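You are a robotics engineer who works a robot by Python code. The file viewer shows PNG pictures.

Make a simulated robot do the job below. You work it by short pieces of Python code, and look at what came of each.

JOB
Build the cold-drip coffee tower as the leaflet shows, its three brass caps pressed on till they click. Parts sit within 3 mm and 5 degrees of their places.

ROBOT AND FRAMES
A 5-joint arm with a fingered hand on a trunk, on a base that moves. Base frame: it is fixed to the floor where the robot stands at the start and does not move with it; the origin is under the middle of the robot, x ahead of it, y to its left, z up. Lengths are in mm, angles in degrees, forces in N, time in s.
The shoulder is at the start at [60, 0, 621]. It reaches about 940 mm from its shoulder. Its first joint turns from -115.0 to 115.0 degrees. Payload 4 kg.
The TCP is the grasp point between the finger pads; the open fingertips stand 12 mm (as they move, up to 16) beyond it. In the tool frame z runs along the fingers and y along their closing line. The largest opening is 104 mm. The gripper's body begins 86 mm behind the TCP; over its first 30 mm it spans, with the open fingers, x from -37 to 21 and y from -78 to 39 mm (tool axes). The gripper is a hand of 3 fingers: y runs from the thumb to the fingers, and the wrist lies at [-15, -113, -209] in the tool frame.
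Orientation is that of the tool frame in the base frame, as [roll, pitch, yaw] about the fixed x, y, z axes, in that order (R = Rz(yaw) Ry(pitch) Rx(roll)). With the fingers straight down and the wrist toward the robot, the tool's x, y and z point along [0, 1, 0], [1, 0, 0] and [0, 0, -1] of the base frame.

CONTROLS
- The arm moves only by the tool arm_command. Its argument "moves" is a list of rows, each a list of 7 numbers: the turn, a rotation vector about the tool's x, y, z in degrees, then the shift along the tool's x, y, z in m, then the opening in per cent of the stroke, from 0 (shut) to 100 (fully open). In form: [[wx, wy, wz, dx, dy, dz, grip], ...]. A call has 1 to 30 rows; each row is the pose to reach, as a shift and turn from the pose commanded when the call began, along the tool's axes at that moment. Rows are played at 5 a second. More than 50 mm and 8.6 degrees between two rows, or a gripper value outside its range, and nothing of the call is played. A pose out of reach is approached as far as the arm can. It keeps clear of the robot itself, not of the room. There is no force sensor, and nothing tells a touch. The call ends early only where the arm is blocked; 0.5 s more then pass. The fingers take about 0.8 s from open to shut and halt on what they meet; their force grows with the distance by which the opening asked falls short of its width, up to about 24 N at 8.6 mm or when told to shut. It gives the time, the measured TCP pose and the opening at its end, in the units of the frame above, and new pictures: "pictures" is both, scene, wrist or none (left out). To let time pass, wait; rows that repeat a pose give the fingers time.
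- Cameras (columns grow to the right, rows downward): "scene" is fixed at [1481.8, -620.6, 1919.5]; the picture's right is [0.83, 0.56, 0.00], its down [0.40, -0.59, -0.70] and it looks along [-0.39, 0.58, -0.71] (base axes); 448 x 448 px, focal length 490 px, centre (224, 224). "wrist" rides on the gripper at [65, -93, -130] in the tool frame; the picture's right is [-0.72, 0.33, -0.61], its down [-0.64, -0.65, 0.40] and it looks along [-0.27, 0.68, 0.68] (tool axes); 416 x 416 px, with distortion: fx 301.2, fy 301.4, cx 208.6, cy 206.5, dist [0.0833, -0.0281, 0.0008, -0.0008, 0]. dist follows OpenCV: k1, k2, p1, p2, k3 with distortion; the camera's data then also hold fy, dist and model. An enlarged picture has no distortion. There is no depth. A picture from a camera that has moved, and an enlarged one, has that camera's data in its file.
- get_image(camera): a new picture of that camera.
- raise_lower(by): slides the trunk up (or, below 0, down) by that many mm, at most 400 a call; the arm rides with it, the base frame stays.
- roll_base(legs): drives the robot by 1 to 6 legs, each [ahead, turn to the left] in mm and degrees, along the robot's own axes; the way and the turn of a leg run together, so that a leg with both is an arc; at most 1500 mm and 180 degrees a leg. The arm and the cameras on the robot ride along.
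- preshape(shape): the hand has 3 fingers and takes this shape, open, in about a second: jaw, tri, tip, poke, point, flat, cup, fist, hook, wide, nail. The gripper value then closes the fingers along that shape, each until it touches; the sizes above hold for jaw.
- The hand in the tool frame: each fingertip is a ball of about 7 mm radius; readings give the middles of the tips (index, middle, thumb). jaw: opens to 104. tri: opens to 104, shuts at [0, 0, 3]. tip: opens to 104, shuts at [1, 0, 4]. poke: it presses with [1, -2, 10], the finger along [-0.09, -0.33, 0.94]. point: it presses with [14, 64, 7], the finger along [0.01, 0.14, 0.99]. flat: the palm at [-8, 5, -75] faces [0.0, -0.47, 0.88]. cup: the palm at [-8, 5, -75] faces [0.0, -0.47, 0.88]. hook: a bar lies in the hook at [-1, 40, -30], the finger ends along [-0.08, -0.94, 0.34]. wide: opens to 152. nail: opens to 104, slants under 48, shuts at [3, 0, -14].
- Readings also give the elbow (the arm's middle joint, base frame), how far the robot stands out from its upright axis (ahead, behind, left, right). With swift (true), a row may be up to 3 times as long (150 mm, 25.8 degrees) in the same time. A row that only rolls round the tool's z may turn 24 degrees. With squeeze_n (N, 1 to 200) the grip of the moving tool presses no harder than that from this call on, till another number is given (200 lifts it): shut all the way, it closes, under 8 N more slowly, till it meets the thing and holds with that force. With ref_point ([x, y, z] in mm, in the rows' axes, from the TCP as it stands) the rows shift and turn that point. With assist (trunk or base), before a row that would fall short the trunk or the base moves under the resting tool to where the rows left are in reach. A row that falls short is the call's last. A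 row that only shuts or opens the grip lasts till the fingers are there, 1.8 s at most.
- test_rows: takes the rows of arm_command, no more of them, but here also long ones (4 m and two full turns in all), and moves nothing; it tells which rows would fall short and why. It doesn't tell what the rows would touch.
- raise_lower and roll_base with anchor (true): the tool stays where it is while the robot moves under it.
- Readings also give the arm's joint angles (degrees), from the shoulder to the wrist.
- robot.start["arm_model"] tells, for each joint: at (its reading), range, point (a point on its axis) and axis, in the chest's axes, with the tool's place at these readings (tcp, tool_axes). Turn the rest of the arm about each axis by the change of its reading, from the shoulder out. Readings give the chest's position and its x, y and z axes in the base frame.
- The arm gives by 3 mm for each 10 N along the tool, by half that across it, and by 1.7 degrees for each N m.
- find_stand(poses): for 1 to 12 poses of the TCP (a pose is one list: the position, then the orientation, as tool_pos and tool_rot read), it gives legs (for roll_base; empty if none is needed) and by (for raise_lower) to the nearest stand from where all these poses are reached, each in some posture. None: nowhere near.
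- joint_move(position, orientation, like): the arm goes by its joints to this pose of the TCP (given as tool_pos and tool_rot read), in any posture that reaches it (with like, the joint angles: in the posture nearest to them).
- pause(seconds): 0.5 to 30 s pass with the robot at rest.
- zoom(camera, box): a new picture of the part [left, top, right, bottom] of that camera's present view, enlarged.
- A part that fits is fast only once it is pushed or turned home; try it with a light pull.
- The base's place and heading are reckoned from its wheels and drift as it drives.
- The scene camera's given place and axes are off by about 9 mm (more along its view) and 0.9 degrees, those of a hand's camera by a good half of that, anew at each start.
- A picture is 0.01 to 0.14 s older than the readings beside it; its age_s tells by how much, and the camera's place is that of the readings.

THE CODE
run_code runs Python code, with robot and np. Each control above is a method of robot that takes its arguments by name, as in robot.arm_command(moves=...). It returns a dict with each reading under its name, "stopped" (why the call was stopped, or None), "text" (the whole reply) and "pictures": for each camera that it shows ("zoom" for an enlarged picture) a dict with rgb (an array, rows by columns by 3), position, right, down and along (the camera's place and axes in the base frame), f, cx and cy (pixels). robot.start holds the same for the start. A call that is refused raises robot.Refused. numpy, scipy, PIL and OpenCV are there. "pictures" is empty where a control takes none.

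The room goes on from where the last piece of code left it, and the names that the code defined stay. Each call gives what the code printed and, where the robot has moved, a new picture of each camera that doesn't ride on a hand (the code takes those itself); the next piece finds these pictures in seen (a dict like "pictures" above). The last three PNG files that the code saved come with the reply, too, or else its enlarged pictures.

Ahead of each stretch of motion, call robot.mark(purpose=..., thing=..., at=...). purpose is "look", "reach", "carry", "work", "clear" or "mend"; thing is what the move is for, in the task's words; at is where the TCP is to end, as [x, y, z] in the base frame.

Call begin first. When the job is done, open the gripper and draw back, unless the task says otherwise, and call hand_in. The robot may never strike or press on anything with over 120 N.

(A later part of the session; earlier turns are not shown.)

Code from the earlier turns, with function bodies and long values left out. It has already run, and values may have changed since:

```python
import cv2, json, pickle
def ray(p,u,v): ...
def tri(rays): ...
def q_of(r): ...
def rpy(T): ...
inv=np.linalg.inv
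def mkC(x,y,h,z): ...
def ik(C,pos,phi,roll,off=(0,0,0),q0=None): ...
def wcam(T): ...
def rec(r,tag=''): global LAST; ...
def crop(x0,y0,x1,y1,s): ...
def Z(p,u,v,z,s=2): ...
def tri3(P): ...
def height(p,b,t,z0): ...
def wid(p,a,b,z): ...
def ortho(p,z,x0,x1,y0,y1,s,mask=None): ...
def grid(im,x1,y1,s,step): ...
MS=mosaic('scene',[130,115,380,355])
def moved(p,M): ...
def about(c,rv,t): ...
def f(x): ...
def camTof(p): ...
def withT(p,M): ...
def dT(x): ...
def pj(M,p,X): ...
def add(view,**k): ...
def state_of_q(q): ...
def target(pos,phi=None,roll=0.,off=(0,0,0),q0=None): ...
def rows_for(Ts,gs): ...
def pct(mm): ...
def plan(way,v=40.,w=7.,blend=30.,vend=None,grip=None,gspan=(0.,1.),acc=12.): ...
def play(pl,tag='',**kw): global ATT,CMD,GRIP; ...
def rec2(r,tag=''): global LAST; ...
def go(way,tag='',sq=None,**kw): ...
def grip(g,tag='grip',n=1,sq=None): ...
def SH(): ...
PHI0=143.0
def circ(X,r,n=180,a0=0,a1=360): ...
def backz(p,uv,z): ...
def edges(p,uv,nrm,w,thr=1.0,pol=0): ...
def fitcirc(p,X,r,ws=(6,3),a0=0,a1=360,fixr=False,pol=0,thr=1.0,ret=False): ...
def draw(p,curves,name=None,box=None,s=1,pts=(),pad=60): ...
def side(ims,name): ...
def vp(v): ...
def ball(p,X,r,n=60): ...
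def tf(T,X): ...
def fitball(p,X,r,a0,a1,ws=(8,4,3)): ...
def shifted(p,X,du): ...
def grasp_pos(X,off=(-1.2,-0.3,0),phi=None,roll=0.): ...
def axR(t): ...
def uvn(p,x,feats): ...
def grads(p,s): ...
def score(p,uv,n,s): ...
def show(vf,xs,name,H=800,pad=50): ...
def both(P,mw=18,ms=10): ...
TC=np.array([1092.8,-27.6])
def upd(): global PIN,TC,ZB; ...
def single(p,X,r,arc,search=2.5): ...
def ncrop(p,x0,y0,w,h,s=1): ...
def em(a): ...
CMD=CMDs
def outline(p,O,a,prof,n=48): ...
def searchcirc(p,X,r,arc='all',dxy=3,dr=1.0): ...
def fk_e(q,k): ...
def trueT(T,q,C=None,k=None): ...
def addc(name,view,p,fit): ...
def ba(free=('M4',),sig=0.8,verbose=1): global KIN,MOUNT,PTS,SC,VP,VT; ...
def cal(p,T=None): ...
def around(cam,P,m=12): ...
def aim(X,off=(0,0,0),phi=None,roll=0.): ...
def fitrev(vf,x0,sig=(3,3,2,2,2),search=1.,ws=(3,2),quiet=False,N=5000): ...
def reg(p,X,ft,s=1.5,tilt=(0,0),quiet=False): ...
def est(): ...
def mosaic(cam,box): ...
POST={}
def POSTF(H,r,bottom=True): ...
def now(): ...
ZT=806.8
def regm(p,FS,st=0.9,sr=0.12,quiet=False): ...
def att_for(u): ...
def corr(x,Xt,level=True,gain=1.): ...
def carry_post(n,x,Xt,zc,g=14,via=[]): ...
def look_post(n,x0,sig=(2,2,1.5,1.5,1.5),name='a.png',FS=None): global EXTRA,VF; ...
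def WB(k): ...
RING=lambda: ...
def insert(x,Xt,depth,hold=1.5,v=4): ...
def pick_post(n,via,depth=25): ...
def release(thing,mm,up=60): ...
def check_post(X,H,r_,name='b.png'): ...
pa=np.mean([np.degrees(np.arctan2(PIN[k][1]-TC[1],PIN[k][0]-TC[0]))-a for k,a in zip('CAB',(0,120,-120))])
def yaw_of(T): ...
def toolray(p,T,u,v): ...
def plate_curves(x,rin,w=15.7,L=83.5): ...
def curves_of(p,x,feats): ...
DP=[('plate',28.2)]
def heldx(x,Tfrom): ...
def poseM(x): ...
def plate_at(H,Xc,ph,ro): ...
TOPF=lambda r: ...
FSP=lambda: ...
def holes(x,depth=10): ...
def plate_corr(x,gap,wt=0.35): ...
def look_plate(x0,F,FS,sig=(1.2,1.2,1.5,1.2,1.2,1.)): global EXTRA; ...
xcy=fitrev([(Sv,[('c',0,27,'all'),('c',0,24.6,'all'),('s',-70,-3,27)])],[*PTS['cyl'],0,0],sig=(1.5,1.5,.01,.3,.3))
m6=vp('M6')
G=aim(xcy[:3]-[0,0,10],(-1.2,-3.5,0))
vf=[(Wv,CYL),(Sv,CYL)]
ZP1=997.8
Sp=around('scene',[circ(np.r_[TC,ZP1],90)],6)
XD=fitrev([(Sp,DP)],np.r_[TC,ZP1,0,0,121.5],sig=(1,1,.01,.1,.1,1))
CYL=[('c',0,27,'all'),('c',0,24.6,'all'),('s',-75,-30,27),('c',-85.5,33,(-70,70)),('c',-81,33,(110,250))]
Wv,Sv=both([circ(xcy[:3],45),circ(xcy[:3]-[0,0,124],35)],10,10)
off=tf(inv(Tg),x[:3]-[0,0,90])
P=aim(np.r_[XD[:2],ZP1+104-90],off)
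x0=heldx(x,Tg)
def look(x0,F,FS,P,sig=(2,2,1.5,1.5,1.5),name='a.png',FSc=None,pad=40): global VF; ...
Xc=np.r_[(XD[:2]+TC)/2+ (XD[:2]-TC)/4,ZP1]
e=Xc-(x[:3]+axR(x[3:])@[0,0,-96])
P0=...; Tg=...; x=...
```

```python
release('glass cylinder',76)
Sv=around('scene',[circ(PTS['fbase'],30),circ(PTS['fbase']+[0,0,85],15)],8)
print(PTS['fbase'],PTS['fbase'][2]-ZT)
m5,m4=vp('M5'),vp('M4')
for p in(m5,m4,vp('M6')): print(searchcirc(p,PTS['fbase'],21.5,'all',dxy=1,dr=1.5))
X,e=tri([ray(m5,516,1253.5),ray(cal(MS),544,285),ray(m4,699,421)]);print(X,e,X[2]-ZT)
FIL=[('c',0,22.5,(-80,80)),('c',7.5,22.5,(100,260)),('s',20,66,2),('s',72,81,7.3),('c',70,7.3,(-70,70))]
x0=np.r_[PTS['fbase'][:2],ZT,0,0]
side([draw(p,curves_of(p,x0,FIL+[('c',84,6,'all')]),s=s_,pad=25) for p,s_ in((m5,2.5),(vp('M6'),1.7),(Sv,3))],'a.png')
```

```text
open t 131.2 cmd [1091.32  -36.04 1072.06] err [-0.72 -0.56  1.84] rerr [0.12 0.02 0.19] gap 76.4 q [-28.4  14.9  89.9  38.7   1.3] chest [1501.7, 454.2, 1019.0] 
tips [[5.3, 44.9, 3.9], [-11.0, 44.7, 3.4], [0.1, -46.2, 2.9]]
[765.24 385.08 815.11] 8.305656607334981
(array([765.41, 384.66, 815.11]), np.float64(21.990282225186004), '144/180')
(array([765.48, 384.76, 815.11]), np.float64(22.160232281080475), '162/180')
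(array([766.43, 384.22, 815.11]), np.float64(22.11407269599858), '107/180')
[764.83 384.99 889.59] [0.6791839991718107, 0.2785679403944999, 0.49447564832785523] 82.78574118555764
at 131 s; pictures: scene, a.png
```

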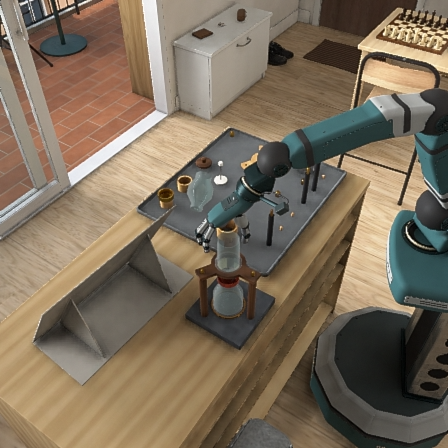

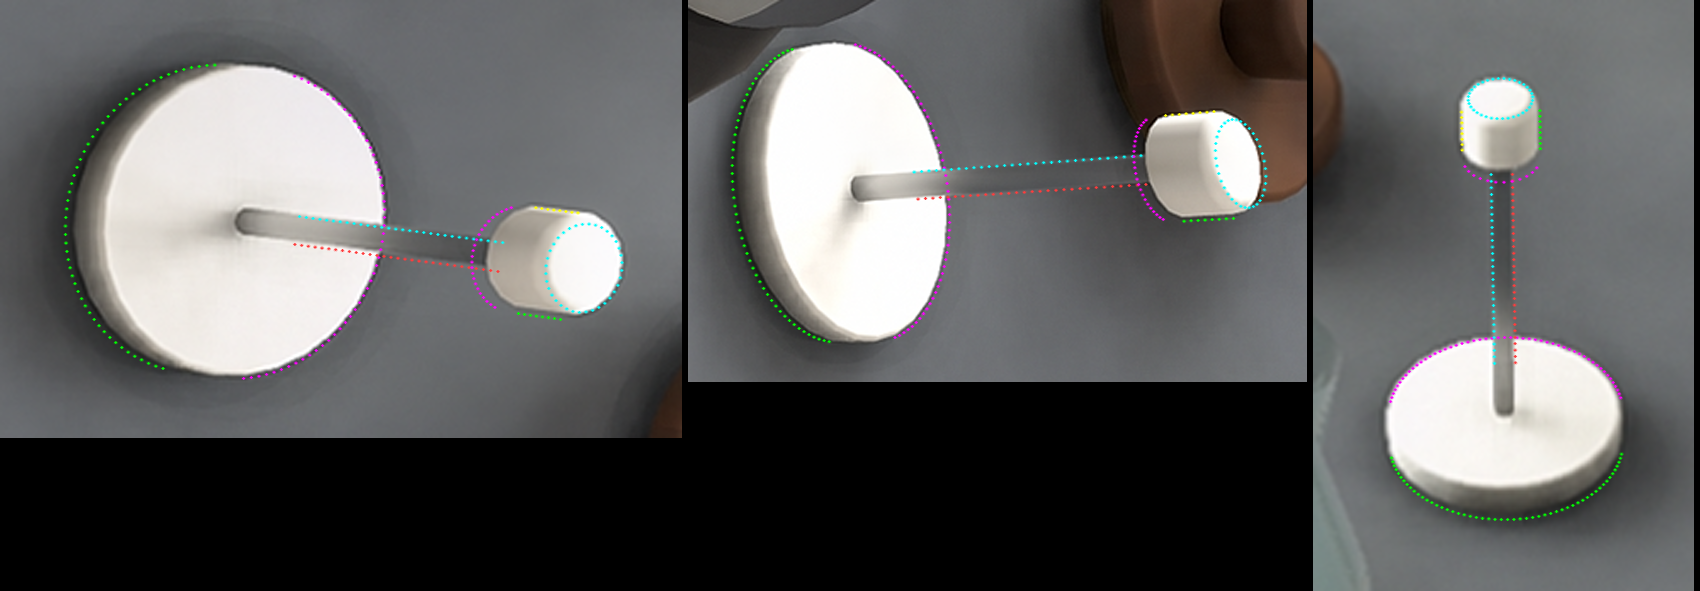

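```python
FIL=[('c',0.8,22,(-80,80)),('c',7.5,22,(100,260)),('s',20,66,2),('s',73,81,7),('c',72.3,7,(-70,70))]
xf=fitrev([(Sv,FIL)],[765.2,384.9,ZT,0,0],sig=(1,1,.01,.1,.1))
G=aim(np.r_[xf[:2],ZT+83],(-2.0,-1.0,0.5))
robot.mark(purpose='reach',thing='filter',at=list(G))
go([CMD[:3,3]+[0,0,60],([960,170,1110],PHI0,0.),G+[0,0,110],G],'to filter',v=44,blend=[25,80,60],grip=pct(32),gspan=(.2,.6),vend=5)
x=look(xf,FIL,None,[circ(xf[:3],30),circ(xf[:3]+[0,0,100],35)],sig=(1.5,1.5,1,.2,.2));print('knob top',tf(inv(now()),x[:3]+[0,0,83]))
Sc2=around('scene',[circ(np.r_[TC,ZP1],90),circ(np.r_[TC,ZP1+90],35)],6);XC=fitrev([(Sc2,CYL)],np.r_[TC,ZP1+85.5,0,0],sig=(1.5,1.5,.01,.5,.5));print('cyl off',XC[:2]-TC)
XD=fitrev([(Sc2,DP)],XD,sig=(1,1,.01,.1,.1,1));print('plate off',XD[:2]-TC,XD[5]-120-pa)
```

```text
fit [764.56 385.45 806.8   -0.03   0.04] ['180/206']
to filter t 135.4 cmd [762.56 383.52 889.42] err [ 0.84 -0.12 -1.72] rerr [ 0.02 -0.1   0.08] gap 34.3 q [20.  41.  80.6 21.5  0. ] chest [1501.5, 454.4, 1019.0] 
fit [765.55 384.37 807.94  -0.03  -0.09] ['178/206', '158/206']
in tool [-1.35 -1.56 80.69]
knob top [-1.11 -1.72 -2.31]
fit [1094.23  -28.79 1083.3     0.21    0.28] ['282/392']
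cyl off [ 1.02 -0.62]
fit [1094.    -28.05  997.8    -0.02   -0.09  121.38] ['132/240']
plate off [0.8  0.12] -0.48780183799448307
at 135 s; pictures: scene, a.png
```

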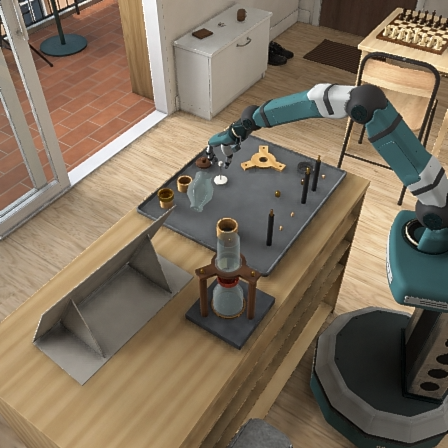

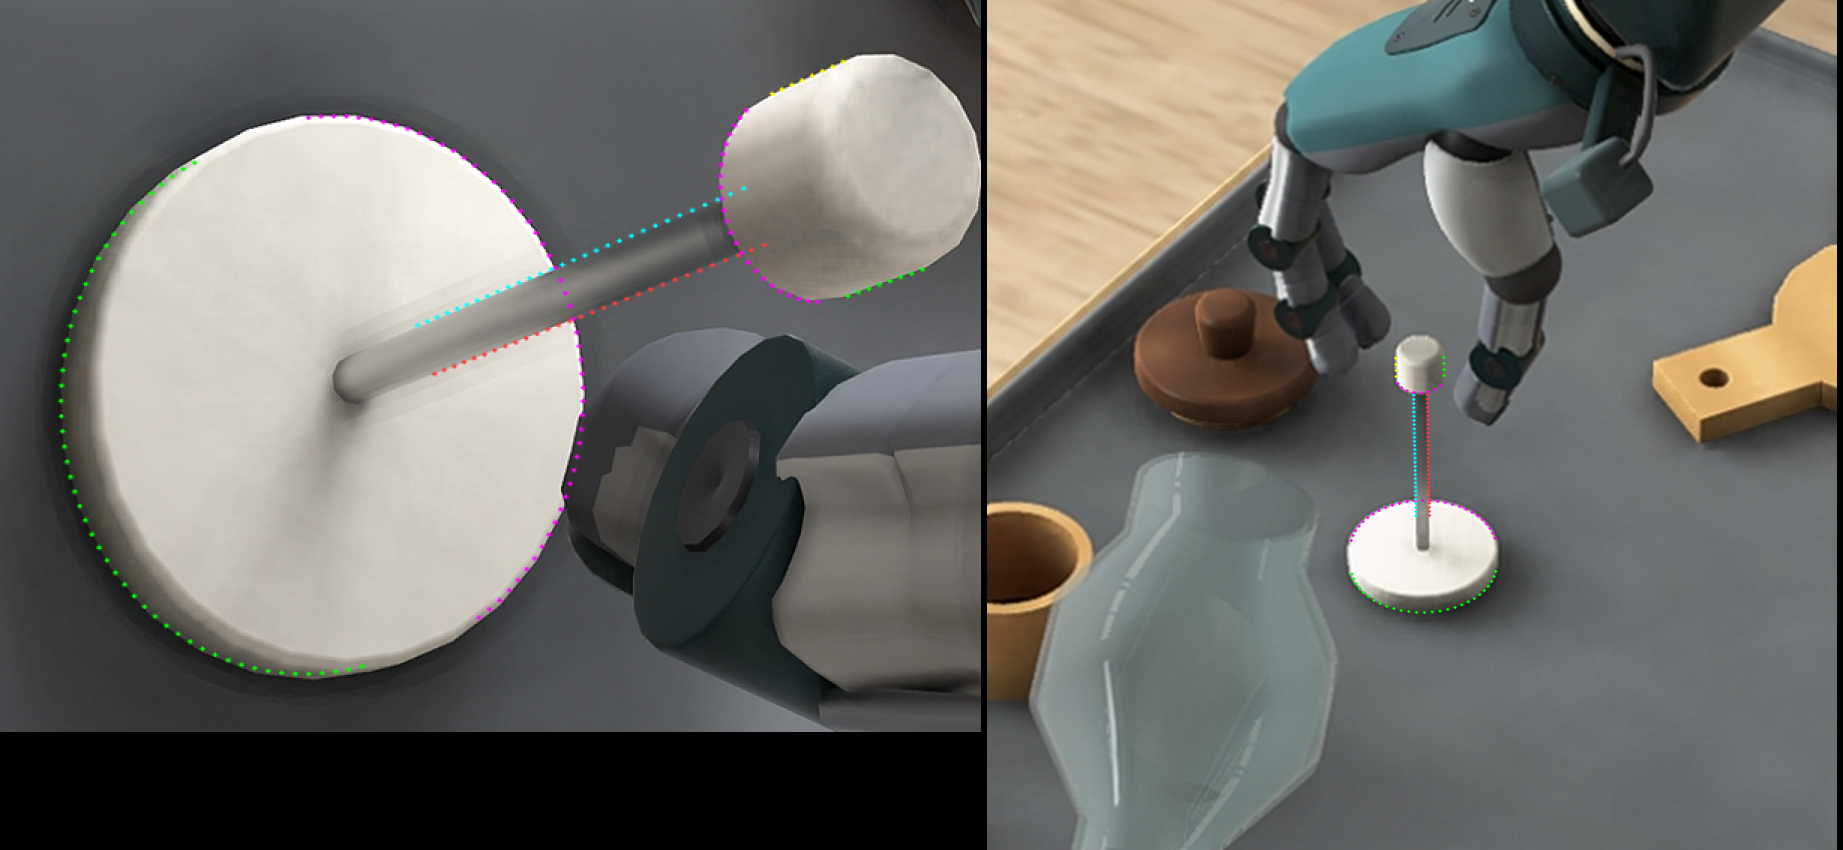

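```python
go([tf(CMD,[0.8,-0.3,-2.5])],'trim',v=4)
grip(0,sq=8)
x=look(x,FIL,None,[circ(xf[:3],30),circ(xf[:3]+[0,0,100],35)],sig=(1.5,1.5,1,1.5,1.5));print('knob top',tf(inv(now()),x[:3]+axR(x[3:])@[0,0,83]))
```

```text
trim t 135.9 cmd [762.9  382.74 891.92] err [-0.6  -1.04 -1.22] rerr [ 0.02 -0.1   0.01] gap 34.3 q [20.  40.7 80.5 21.9  0. ] chest [1501.7, 454.4, 1019.0] 
grip t 137.9 cmd [762.9  382.74 891.92] err [-0.8  -1.14 -1.42] rerr [ 0.02 -0.1   0.01] gap 7.0 q [20.  40.7 80.5 21.9  0. ] chest [1501.6, 454.4, 1019.0] 
tips [[6.4, 9.6, 4.2], [-10.4, 5.9, 4.2], [-0.1, -11.8, 1.8]]
fit [764.41 383.99 809.44   0.36  -1.13] ['137/206', '155/206']
in tool [-1.79 -0.75 82.26]
knob top [-1.1   0.75 -0.72]
at 138 s; pictures: scene, a.png
```

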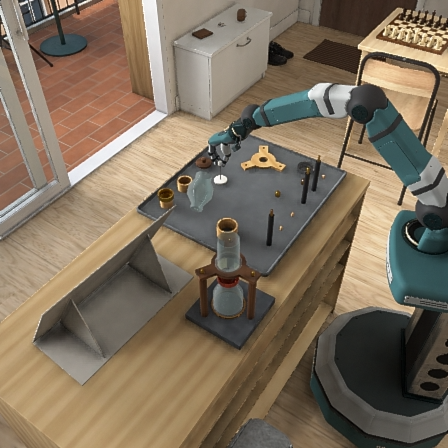

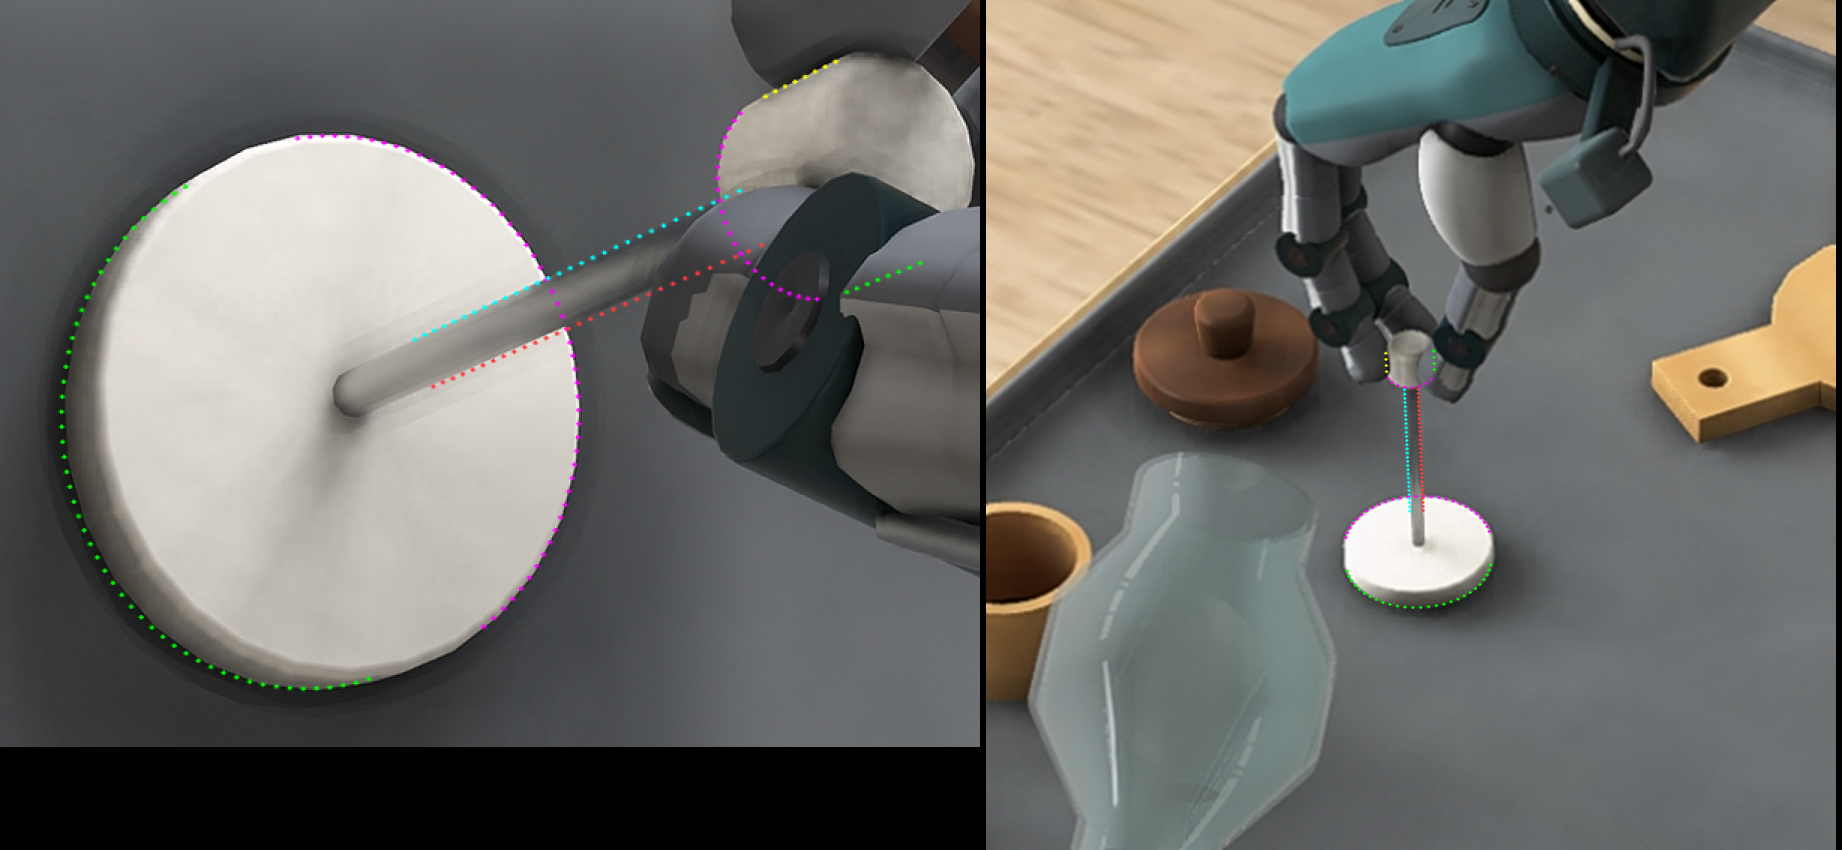

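```python
Tg=now();off=tf(inv(Tg),x[:3]);P=aim(XC[:3]+[0,0,10],off);P0=CMD[:3,3].copy()
robot.mark(purpose='carry',thing='filter',at=list(P-[0,0,95]))
go([P0+[0,0,150],[980,150,1205],P+[0,0,28],P],'carry',v=38,acc=9,blend=[50,80,22],vend=5);print(LAST['fingertips'])
CYLR=[('c',0,27,'all'),('c',0,24.6,'all'),('c',-85.5,33,(-70,70)),('s',-75,-5,27)]
FILW=[('c',0.8,22,(-80,80)),('c',7.5,22,(100,260)),('s',15,45,2)]
x=look(heldx(x,Tg),FILW,[(XC,CYLR)],[circ(XC[:3]-[0,0,86],40),circ(XC[:3]+[0,0,130],40)],sig=(3,3,1.5,2.5,2.5),FSc=FIL);print('to mouth',XC[:3]-x[:3],'knob top',tf(inv(now()),x[:3]+axR(x[3:])@[0,0,83]))
```

```text
carry t 143.1 cmd [1093.94  -31.35 1175.3 ] err [ 0.86  1.45 -1.6 ] rerr [-0.    0.14  0.11] gap 6.6 q [-28.4  13.   76.1  53.7  -0.1] chest [1501.6, 454.3, 1019.0] 
[[6.4, 9.6, 4.2], [-10.4, 5.9, 4.2], [0.6, -11.9, 2.0]]
  regm [-0.02  0.21 -0.15 -0.36 -0.35 -2.09] 273/378
fit [1096.42  -26.1  1092.59    2.34   -1.67] ['118/146', '167/206']
in tool [-1.39 -3.62 82.37]
to mouth [-2.2  -2.69 -9.3 ] knob top [-0.99  0.68 -0.52]
at 143 s; pictures: scene, a.png
```

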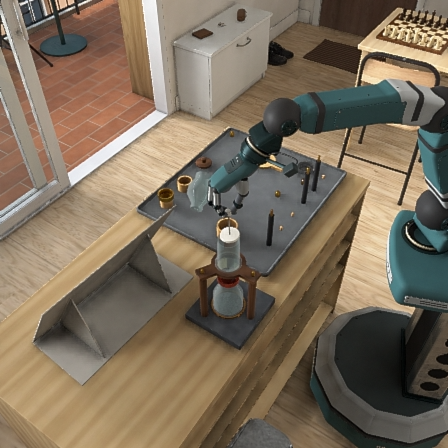

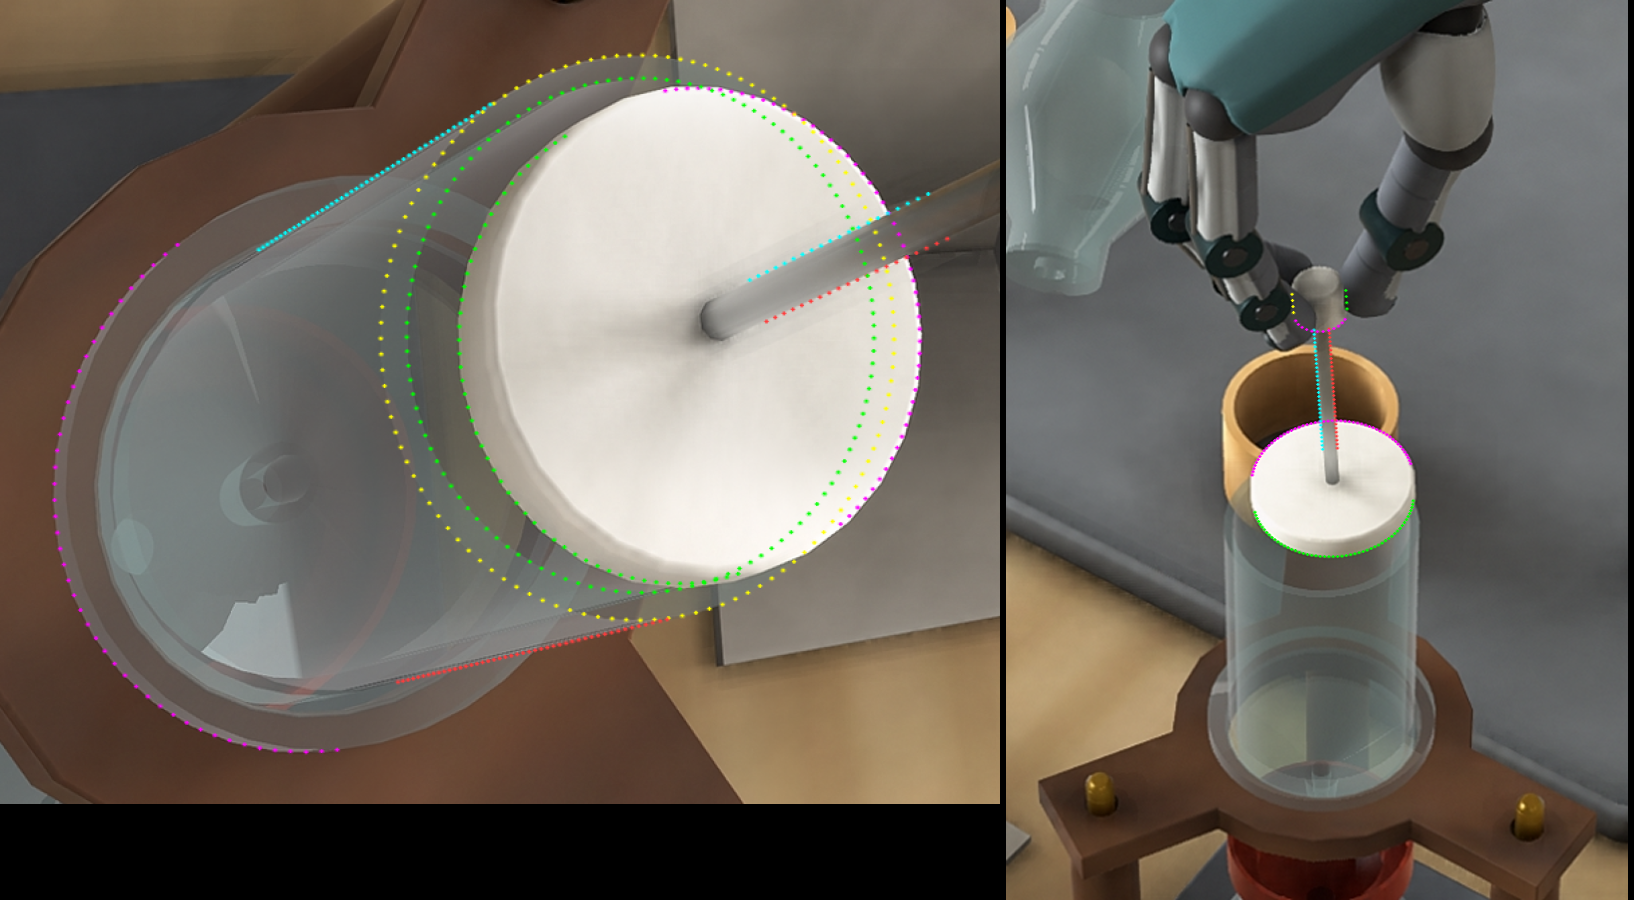

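```python
Sv=VF[1];s_=min(850/Sv['rgb'].shape[1],900/Sv['rgb'].shape[0]);Tn=now()
for n,(u,v),xt in(('DIP',(1268,312),13.5),('PIP',(1234,255),15),('IP',(1416,246),8.5)):
    o,d=toolray(Sv,Tn,(u-1006)/s_,v/s_);print(n,o+d*(xt-o[0])/d[0])
Tg=now();go([corr(x,XC[:3]+[0,0,3])],'align',v=5,w=2,vend=3)
x=look(heldx(x,Tg),FILW,[(XC,CYLR)],[circ(XC[:3]-[0,0,86],40),circ(XC[:3]+[0,0,130],40)],sig=(1.5,1.5,1.5,1,1),FSc=FIL);print('to mouth',XC[:3]-x[:3])
```

```text
DIP [13.5  17.77 -8.05]
PIP [ 15.    26.71 -31.67]
IP [  8.5  -22.82 -16.36]
align t 144.0 cmd [1094.15  -30.67 1169.09] err [ 0.85  0.77 -0.99] rerr [ 0.41 -0.11  0.14] gap 5.1 q [-28.4  11.   80.4  48.9   0.1] chest [1501.6, 454.2, 1019.0] 
  regm [-0.04  0.21 -0.17 -0.48 -0.1  -2.22] 246/378
fit [1092.65  -29.82 1086.48   -0.6     1.59] ['109/146', '169/206']
in tool [-2.22 -1.46 82.92]
to mouth [ 1.58  1.03 -3.18]
at 144 s; pictures: scene, a.png
```

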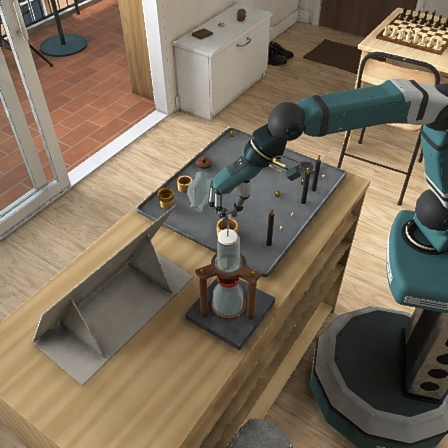

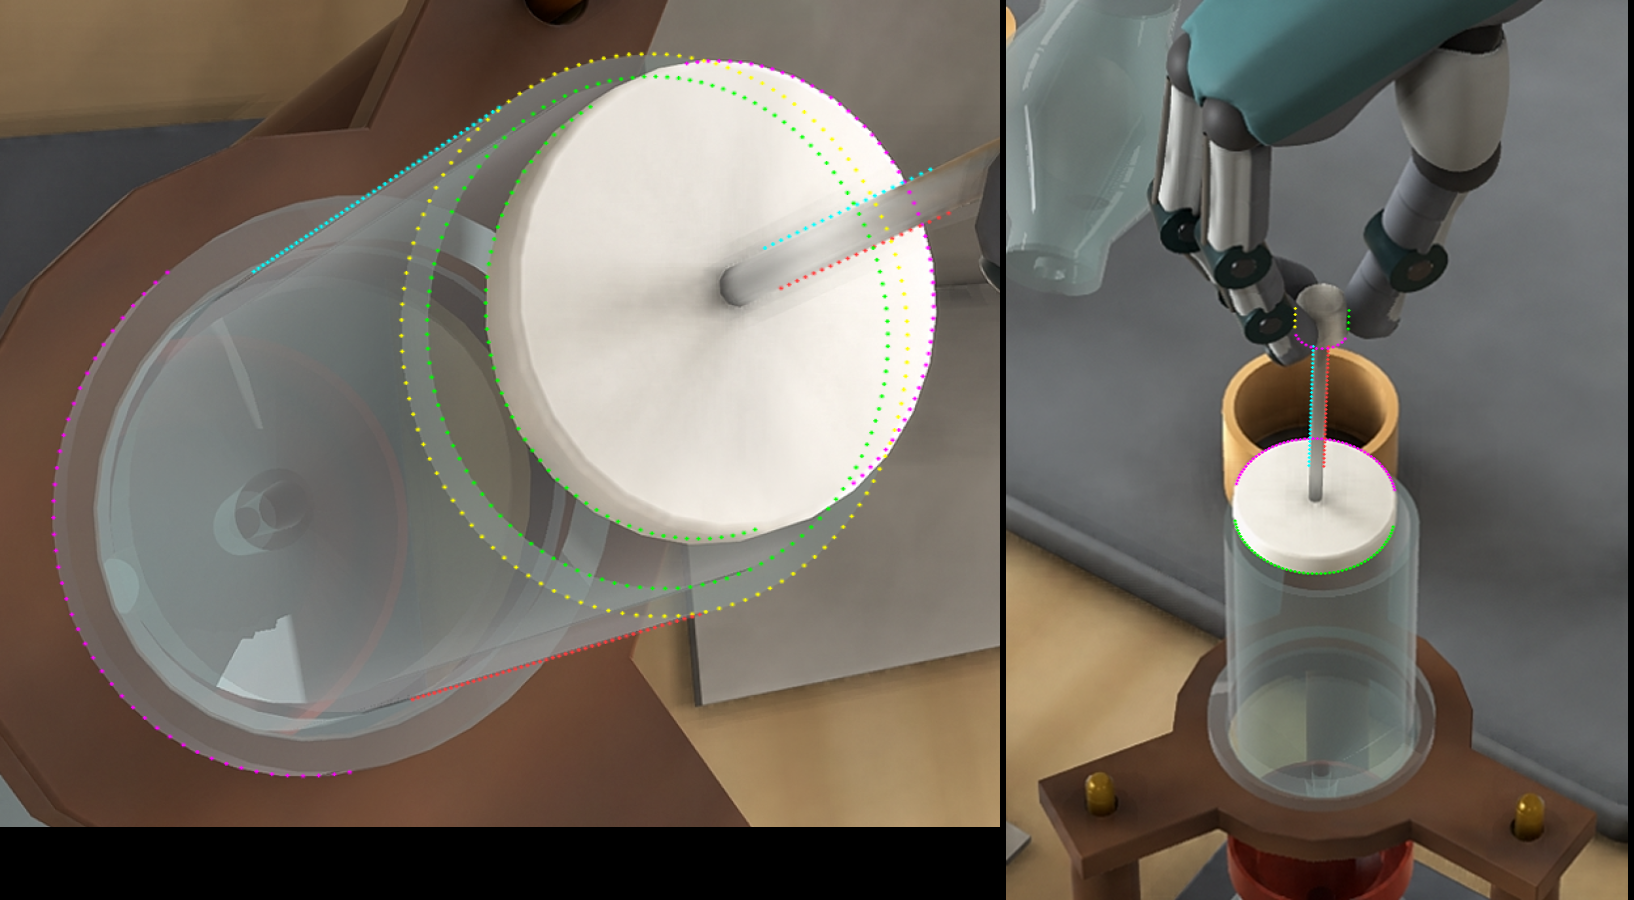

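```python
Tg=now();c=corr(x,XC[:3]+[0,0,2.5]);bias=Tg[:3,3]-CMD[:3,3]
Pend=target(XC[:3]+[0,0,3.]-bias,c[1],c[2],off=(-2.0,0,0))[0][:3,3]
go([c,(c[0]-[0,0,14],c[1],c[2]),(Pend,c[1],c[2])],'insert',v=10,w=2,acc=2,blend=[.5,5],vend=3);print(LAST['fingertips'],tf(inv(now()),XC[:3]))
x0=heldx(x,Tg)
x=look(x0,FILW,[(XC,CYLR)],[circ(XC[:3]-[0,0,100],40),circ(XC[:3]+[0,0,50],40)],sig=(2,2,2,2,2),FSc=FIL);print('below mouth',XC[:3]-x[:3])
```

```text
insert t 146.8 cmd [1094.31  -31.58 1086.04] err [-1.11 -0.42 -0.44] rerr [-0.18  0.07 -0.15] gap 6.3 q [-28.3  12.4  91.8  37.3   1.8] chest [1501.8, 454.3, 1019.0] 
[[6.4, 9.6, 4.2], [-10.4, 5.9, 4.2], [0.0, -10.9, 2.4]] [-1.53 -1.28  2.77]
  regm [ 0.01  0.18 -0.09 -0.77  0.22 -2.25] 212/378
fit [1095.44  -29.2  1003.15    0.81   -1.69] ['92/146', '114/206']
in tool [-2.11 -3.83 82.88]
below mouth [-1.22  0.4  80.15]
at 147 s; pictures: scene, a.png
```

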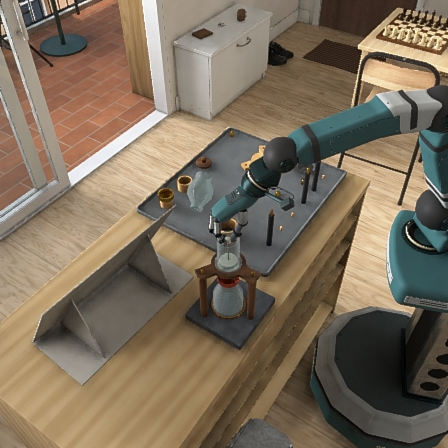

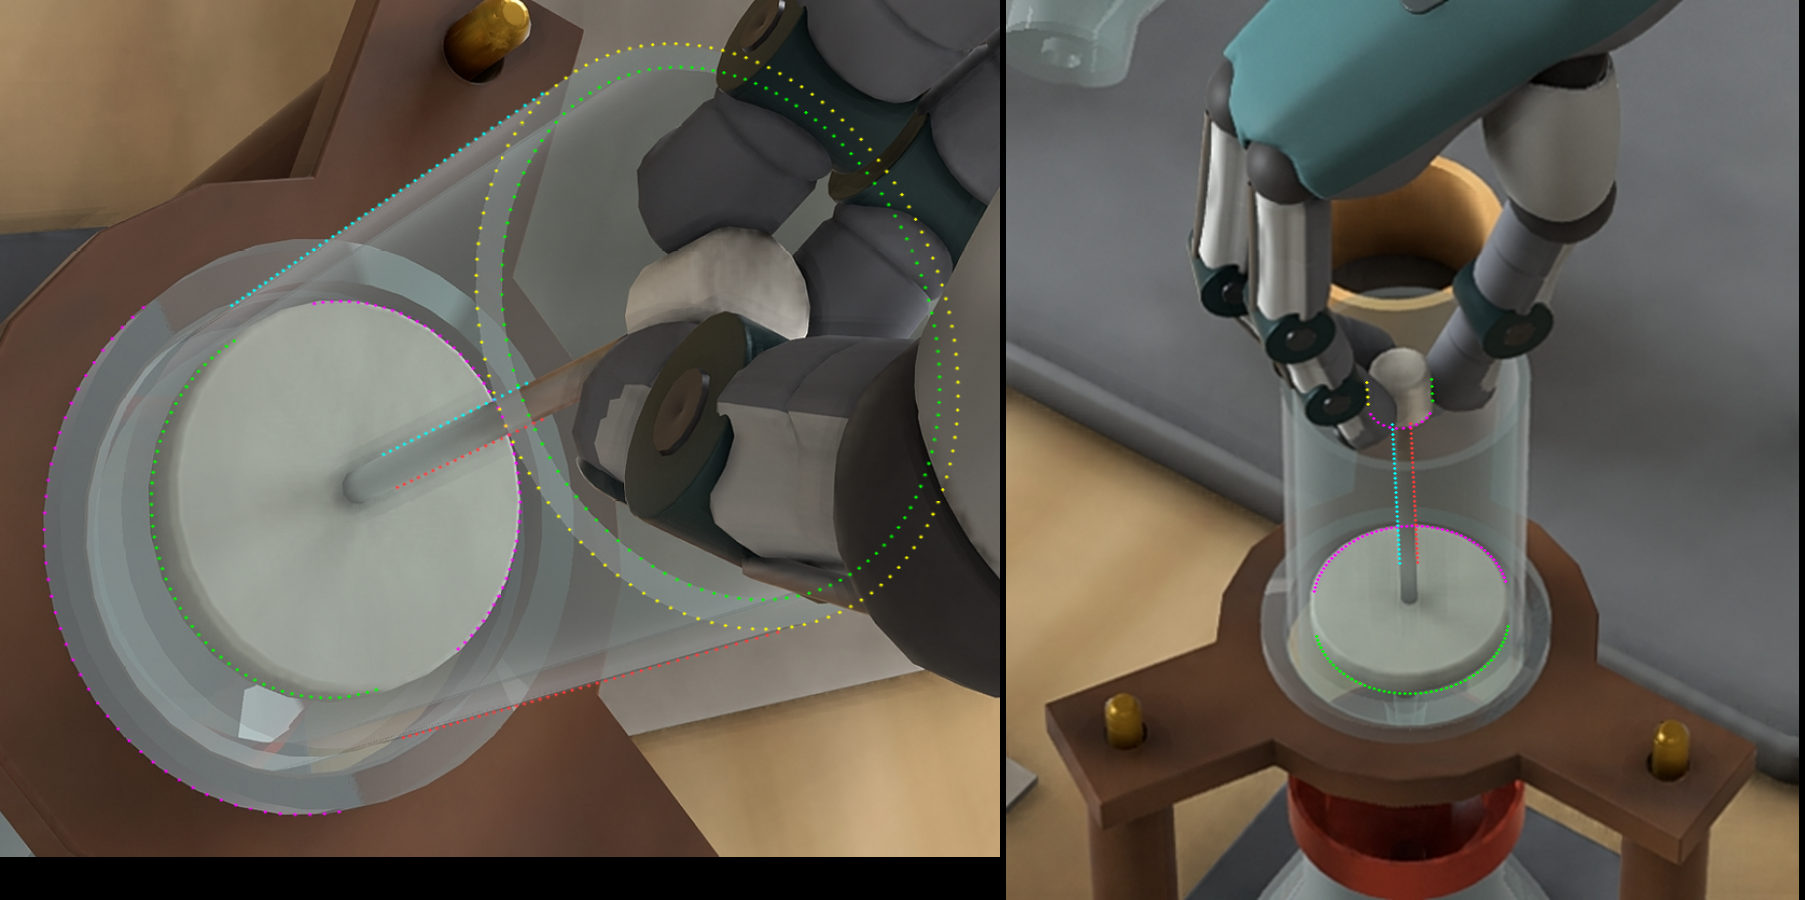

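```python
go([CMD[:3,3]+[0.6,0.6,-3]],'deeper',v=4)
release('filter',14)
x=look(np.r_[XC[:3]-[0,0,92],0,0],FILW,[(XC,CYLR)],[circ(XC[:3]-[0,0,100],40),circ(XC[:3]+[0,0,50],40)],sig=(1.5,1.5,4,1.5,1.5),FSc=FIL);print('below mouth',XC[:3]-x[:3])
```

```text
deeper t 147.4 cmd [1094.91  -30.98 1083.04] err [-1.31  0.88  3.46] rerr [-0.35  0.34 -0.06] gap 6.4 q [-28.3  12.1  92.3  36.7   1.7] chest [1501.9, 454.4, 1019.1] 
open t 148.7 cmd [1094.91  -30.98 1083.04] err [-1.21  1.38  3.26] rerr [-0.27  0.27 -0.06] gap 14.8 q [-28.2  12.1  92.4  36.7   1.7] chest [1502.0, 454.5, 1019.0] 
tips [[5.4, 14.0, 4.1], [-10.6, 7.5, 2.8], [1.0, -14.1, 2.2]]
  regm [-0.04  0.09 -0.12 -1.6  -0.   -1.67] 224/378
fit [1093.61  -27.05  990.99    0.3    -0.73] ['126/146', '61/206']
in tool [-3.81 -3.75 94.87]
below mouth [ 0.62 -1.75 92.31]
at 149 s; pictures: scene, a.png
```

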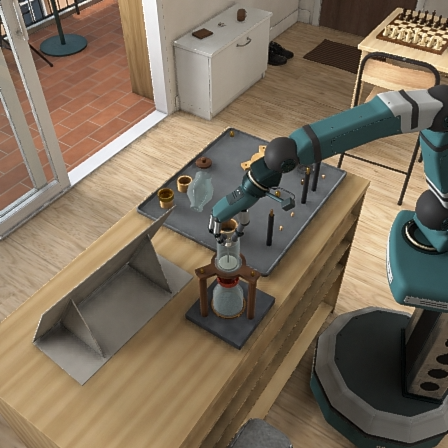

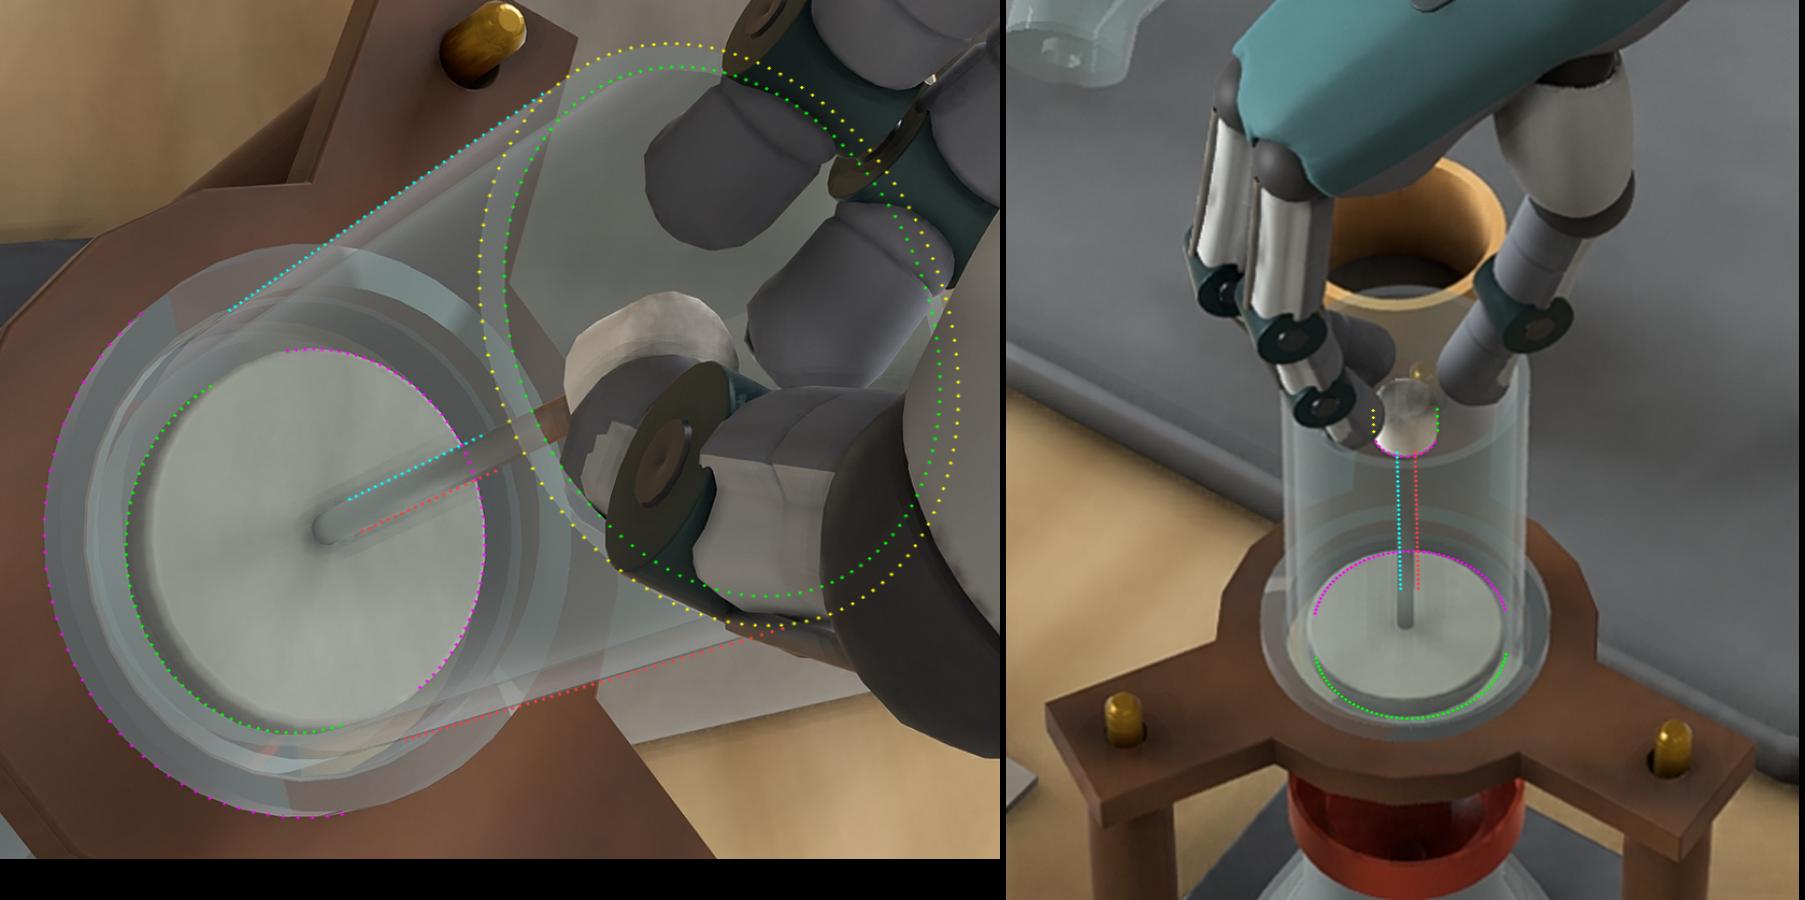

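```python
go([CMD[:3,3]+[0,0,34]],'rise',v=6,acc=4,grip=pct(8),gspan=(0.05,.25));print(LAST['fingertips'])
Sc2=around('scene',[circ(np.r_[TC,ZP1],90),circ(np.r_[TC,ZP1+120],35)],6);XC=fitrev([(Sc2,CYL)],np.r_[TC,ZP1+85.5,0,0],sig=(1.5,1.5,.01,.5,.5));print('cyl off',XC[:2]-TC)
XD=fitrev([(Sc2,DP)],XD,sig=(1,1,.01,.1,.1,1));print('plate off',XD[:2]-TC,XD[5]-120-pa)
x=look(np.r_[XC[:3]-[0,0,92],0,0],FIL,[(XC,CYLR)],[circ(XC[:3]-[0,0,100],40),circ(XC[:3]+[0,0,50],40)],sig=(1.5,1.5,2,1.5,1.5),FSc=FIL);print('below mouth',XC[:3]-x[:3],x[:2]-TC)
Ss=around('scene',[circ([975,615,ZT],45)],8);m4=vp('M4')
X,e=tri([ray(m4,166,1130),ray(cal(MS),1054,311)]);print(X,e)
side([draw(m4,[circ(X,29)],s=2.5,pad=50),draw(Ss,[circ(X,29)],s=4,pad=30)],'b.png')
```

```text
rise t 150.6 cmd [1094.91  -30.98 1117.04] err [-0.61  0.38  0.66] rerr [-0.18  0.07 -0.16] gap 7.0 q [-28.4  11.7  87.6  42.2   1.8] chest [1501.7, 454.2, 1019.0] 
[[5.9, 11.1, 4.5], [-10.6, 11.1, 4.3], [0.0, -13.3, 3.3]]
fit [1093.92  -28.71 1083.3     0.19    0.25] ['278/392']
cyl off [ 0.71 -0.54]
fit [1093.8   -27.91  997.8    -0.03   -0.09  121.52] ['119/240']
plate off [0.59 0.26] -0.34495823763751443
  regm [ 0.06  0.25 -0.09 -0.52 -0.05 -2.89] 310/378
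fit [1092.82  -27.38  990.45   -0.06    0.01] ['149/206', '173/206']
in tool [ -6.69  -3.41 127.13]
below mouth [ 1.1  -1.32 92.85] [-0.38  0.79]
[974.15 604.51 824.45] [0.08054516869437914, 0.08054516869447283]
at 151 s; pictures: scene, a.png, b.png
```

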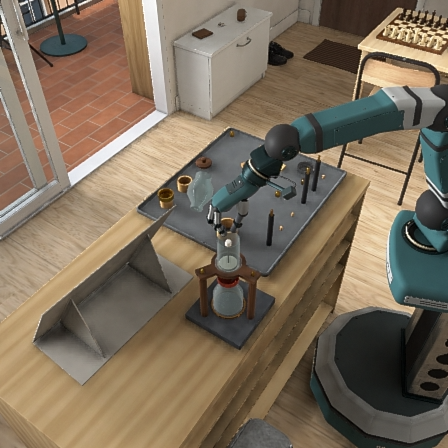

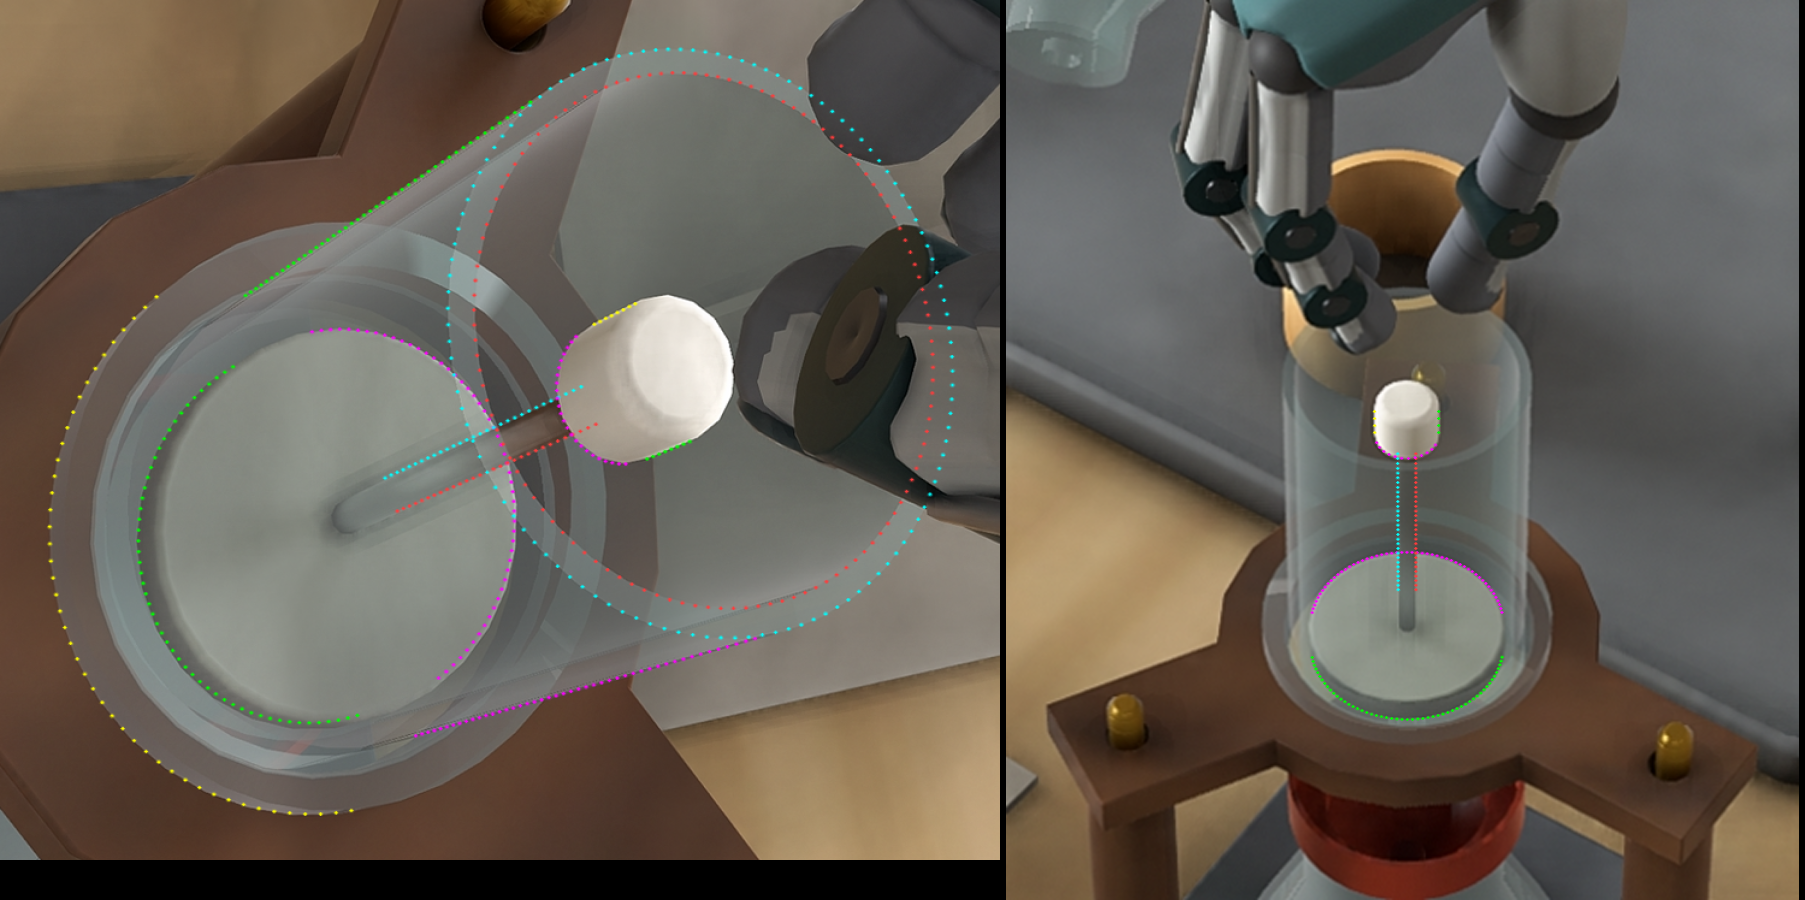

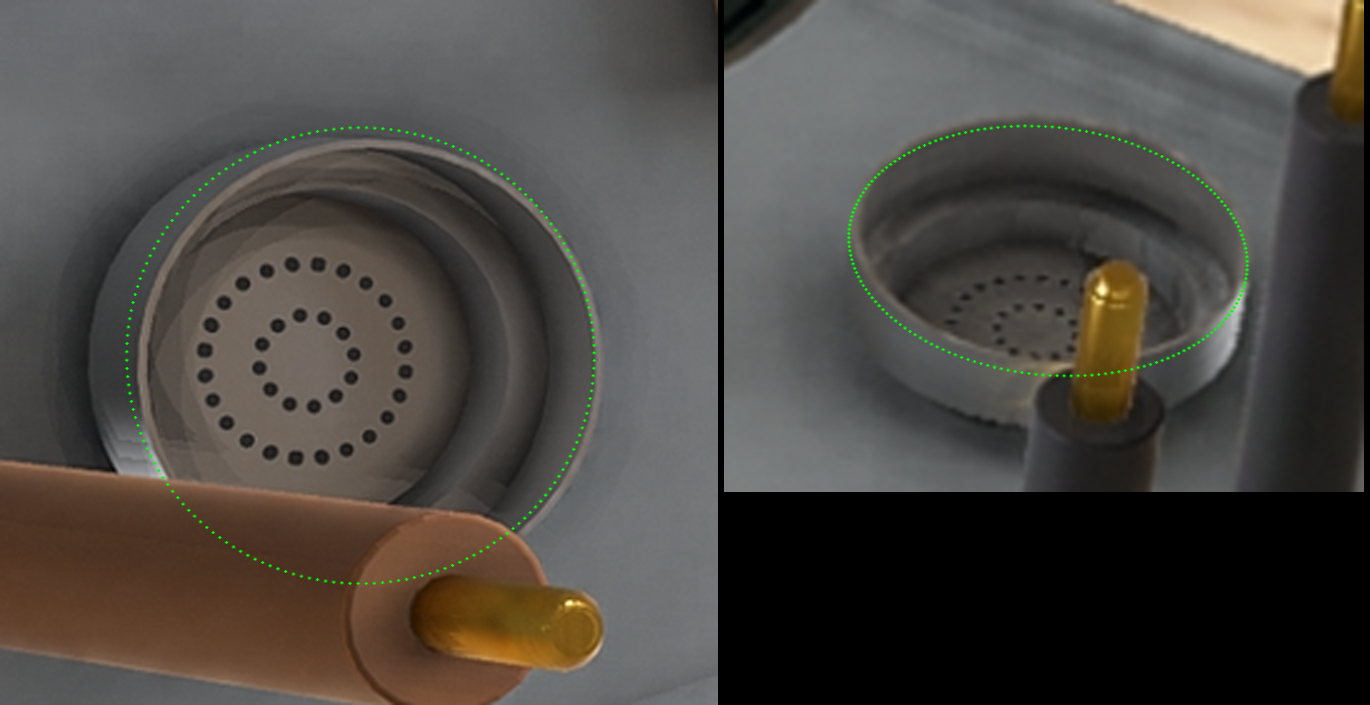

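```python
SV=[('c',0,28.3,'all'),('c',0,27,'all'),('c',-12,28.3,(-60,60))]
print(searchcirc(m4,[973,603.5,826],28.3,dxy=2.5,dr=.8),searchcirc(Ss,[973,606,826],28.3,dxy=2.5,dr=.8))
xs=fitrev([(m4,SV),(Ss,SV)],[973.5,605,826,0,0],sig=(1.5,1.5,1.5,.1,.1));show([(m4,SV),(Ss,SV)],xs,'b.png',H=600)
G=aim(xs[:3],(-1.8,-4.0,0.0));print(G)
T,q=target(G);print('pin tip in tool',tf(inv(T),POST['p5']+[0,0,146.5]),tf(inv(T),POST['p4']+[0,0,146.5]))
```

```text
(array([974.04, 605.93, 826.  ]), np.float64(27.876112191764616), '140/180') (array([973.73, 605.43, 826.  ]), np.float64(27.730659763112943), '115/180')
fit [974.42 605.44 825.76   0.03   0.04] ['175/280', '113/280']
[969.1  605.82 824.82]
pin tip in tool [  39.11 -101.38 -128.48] [ 107.66 -131.33 -128.47]
at 151 s; pictures: b.png
```

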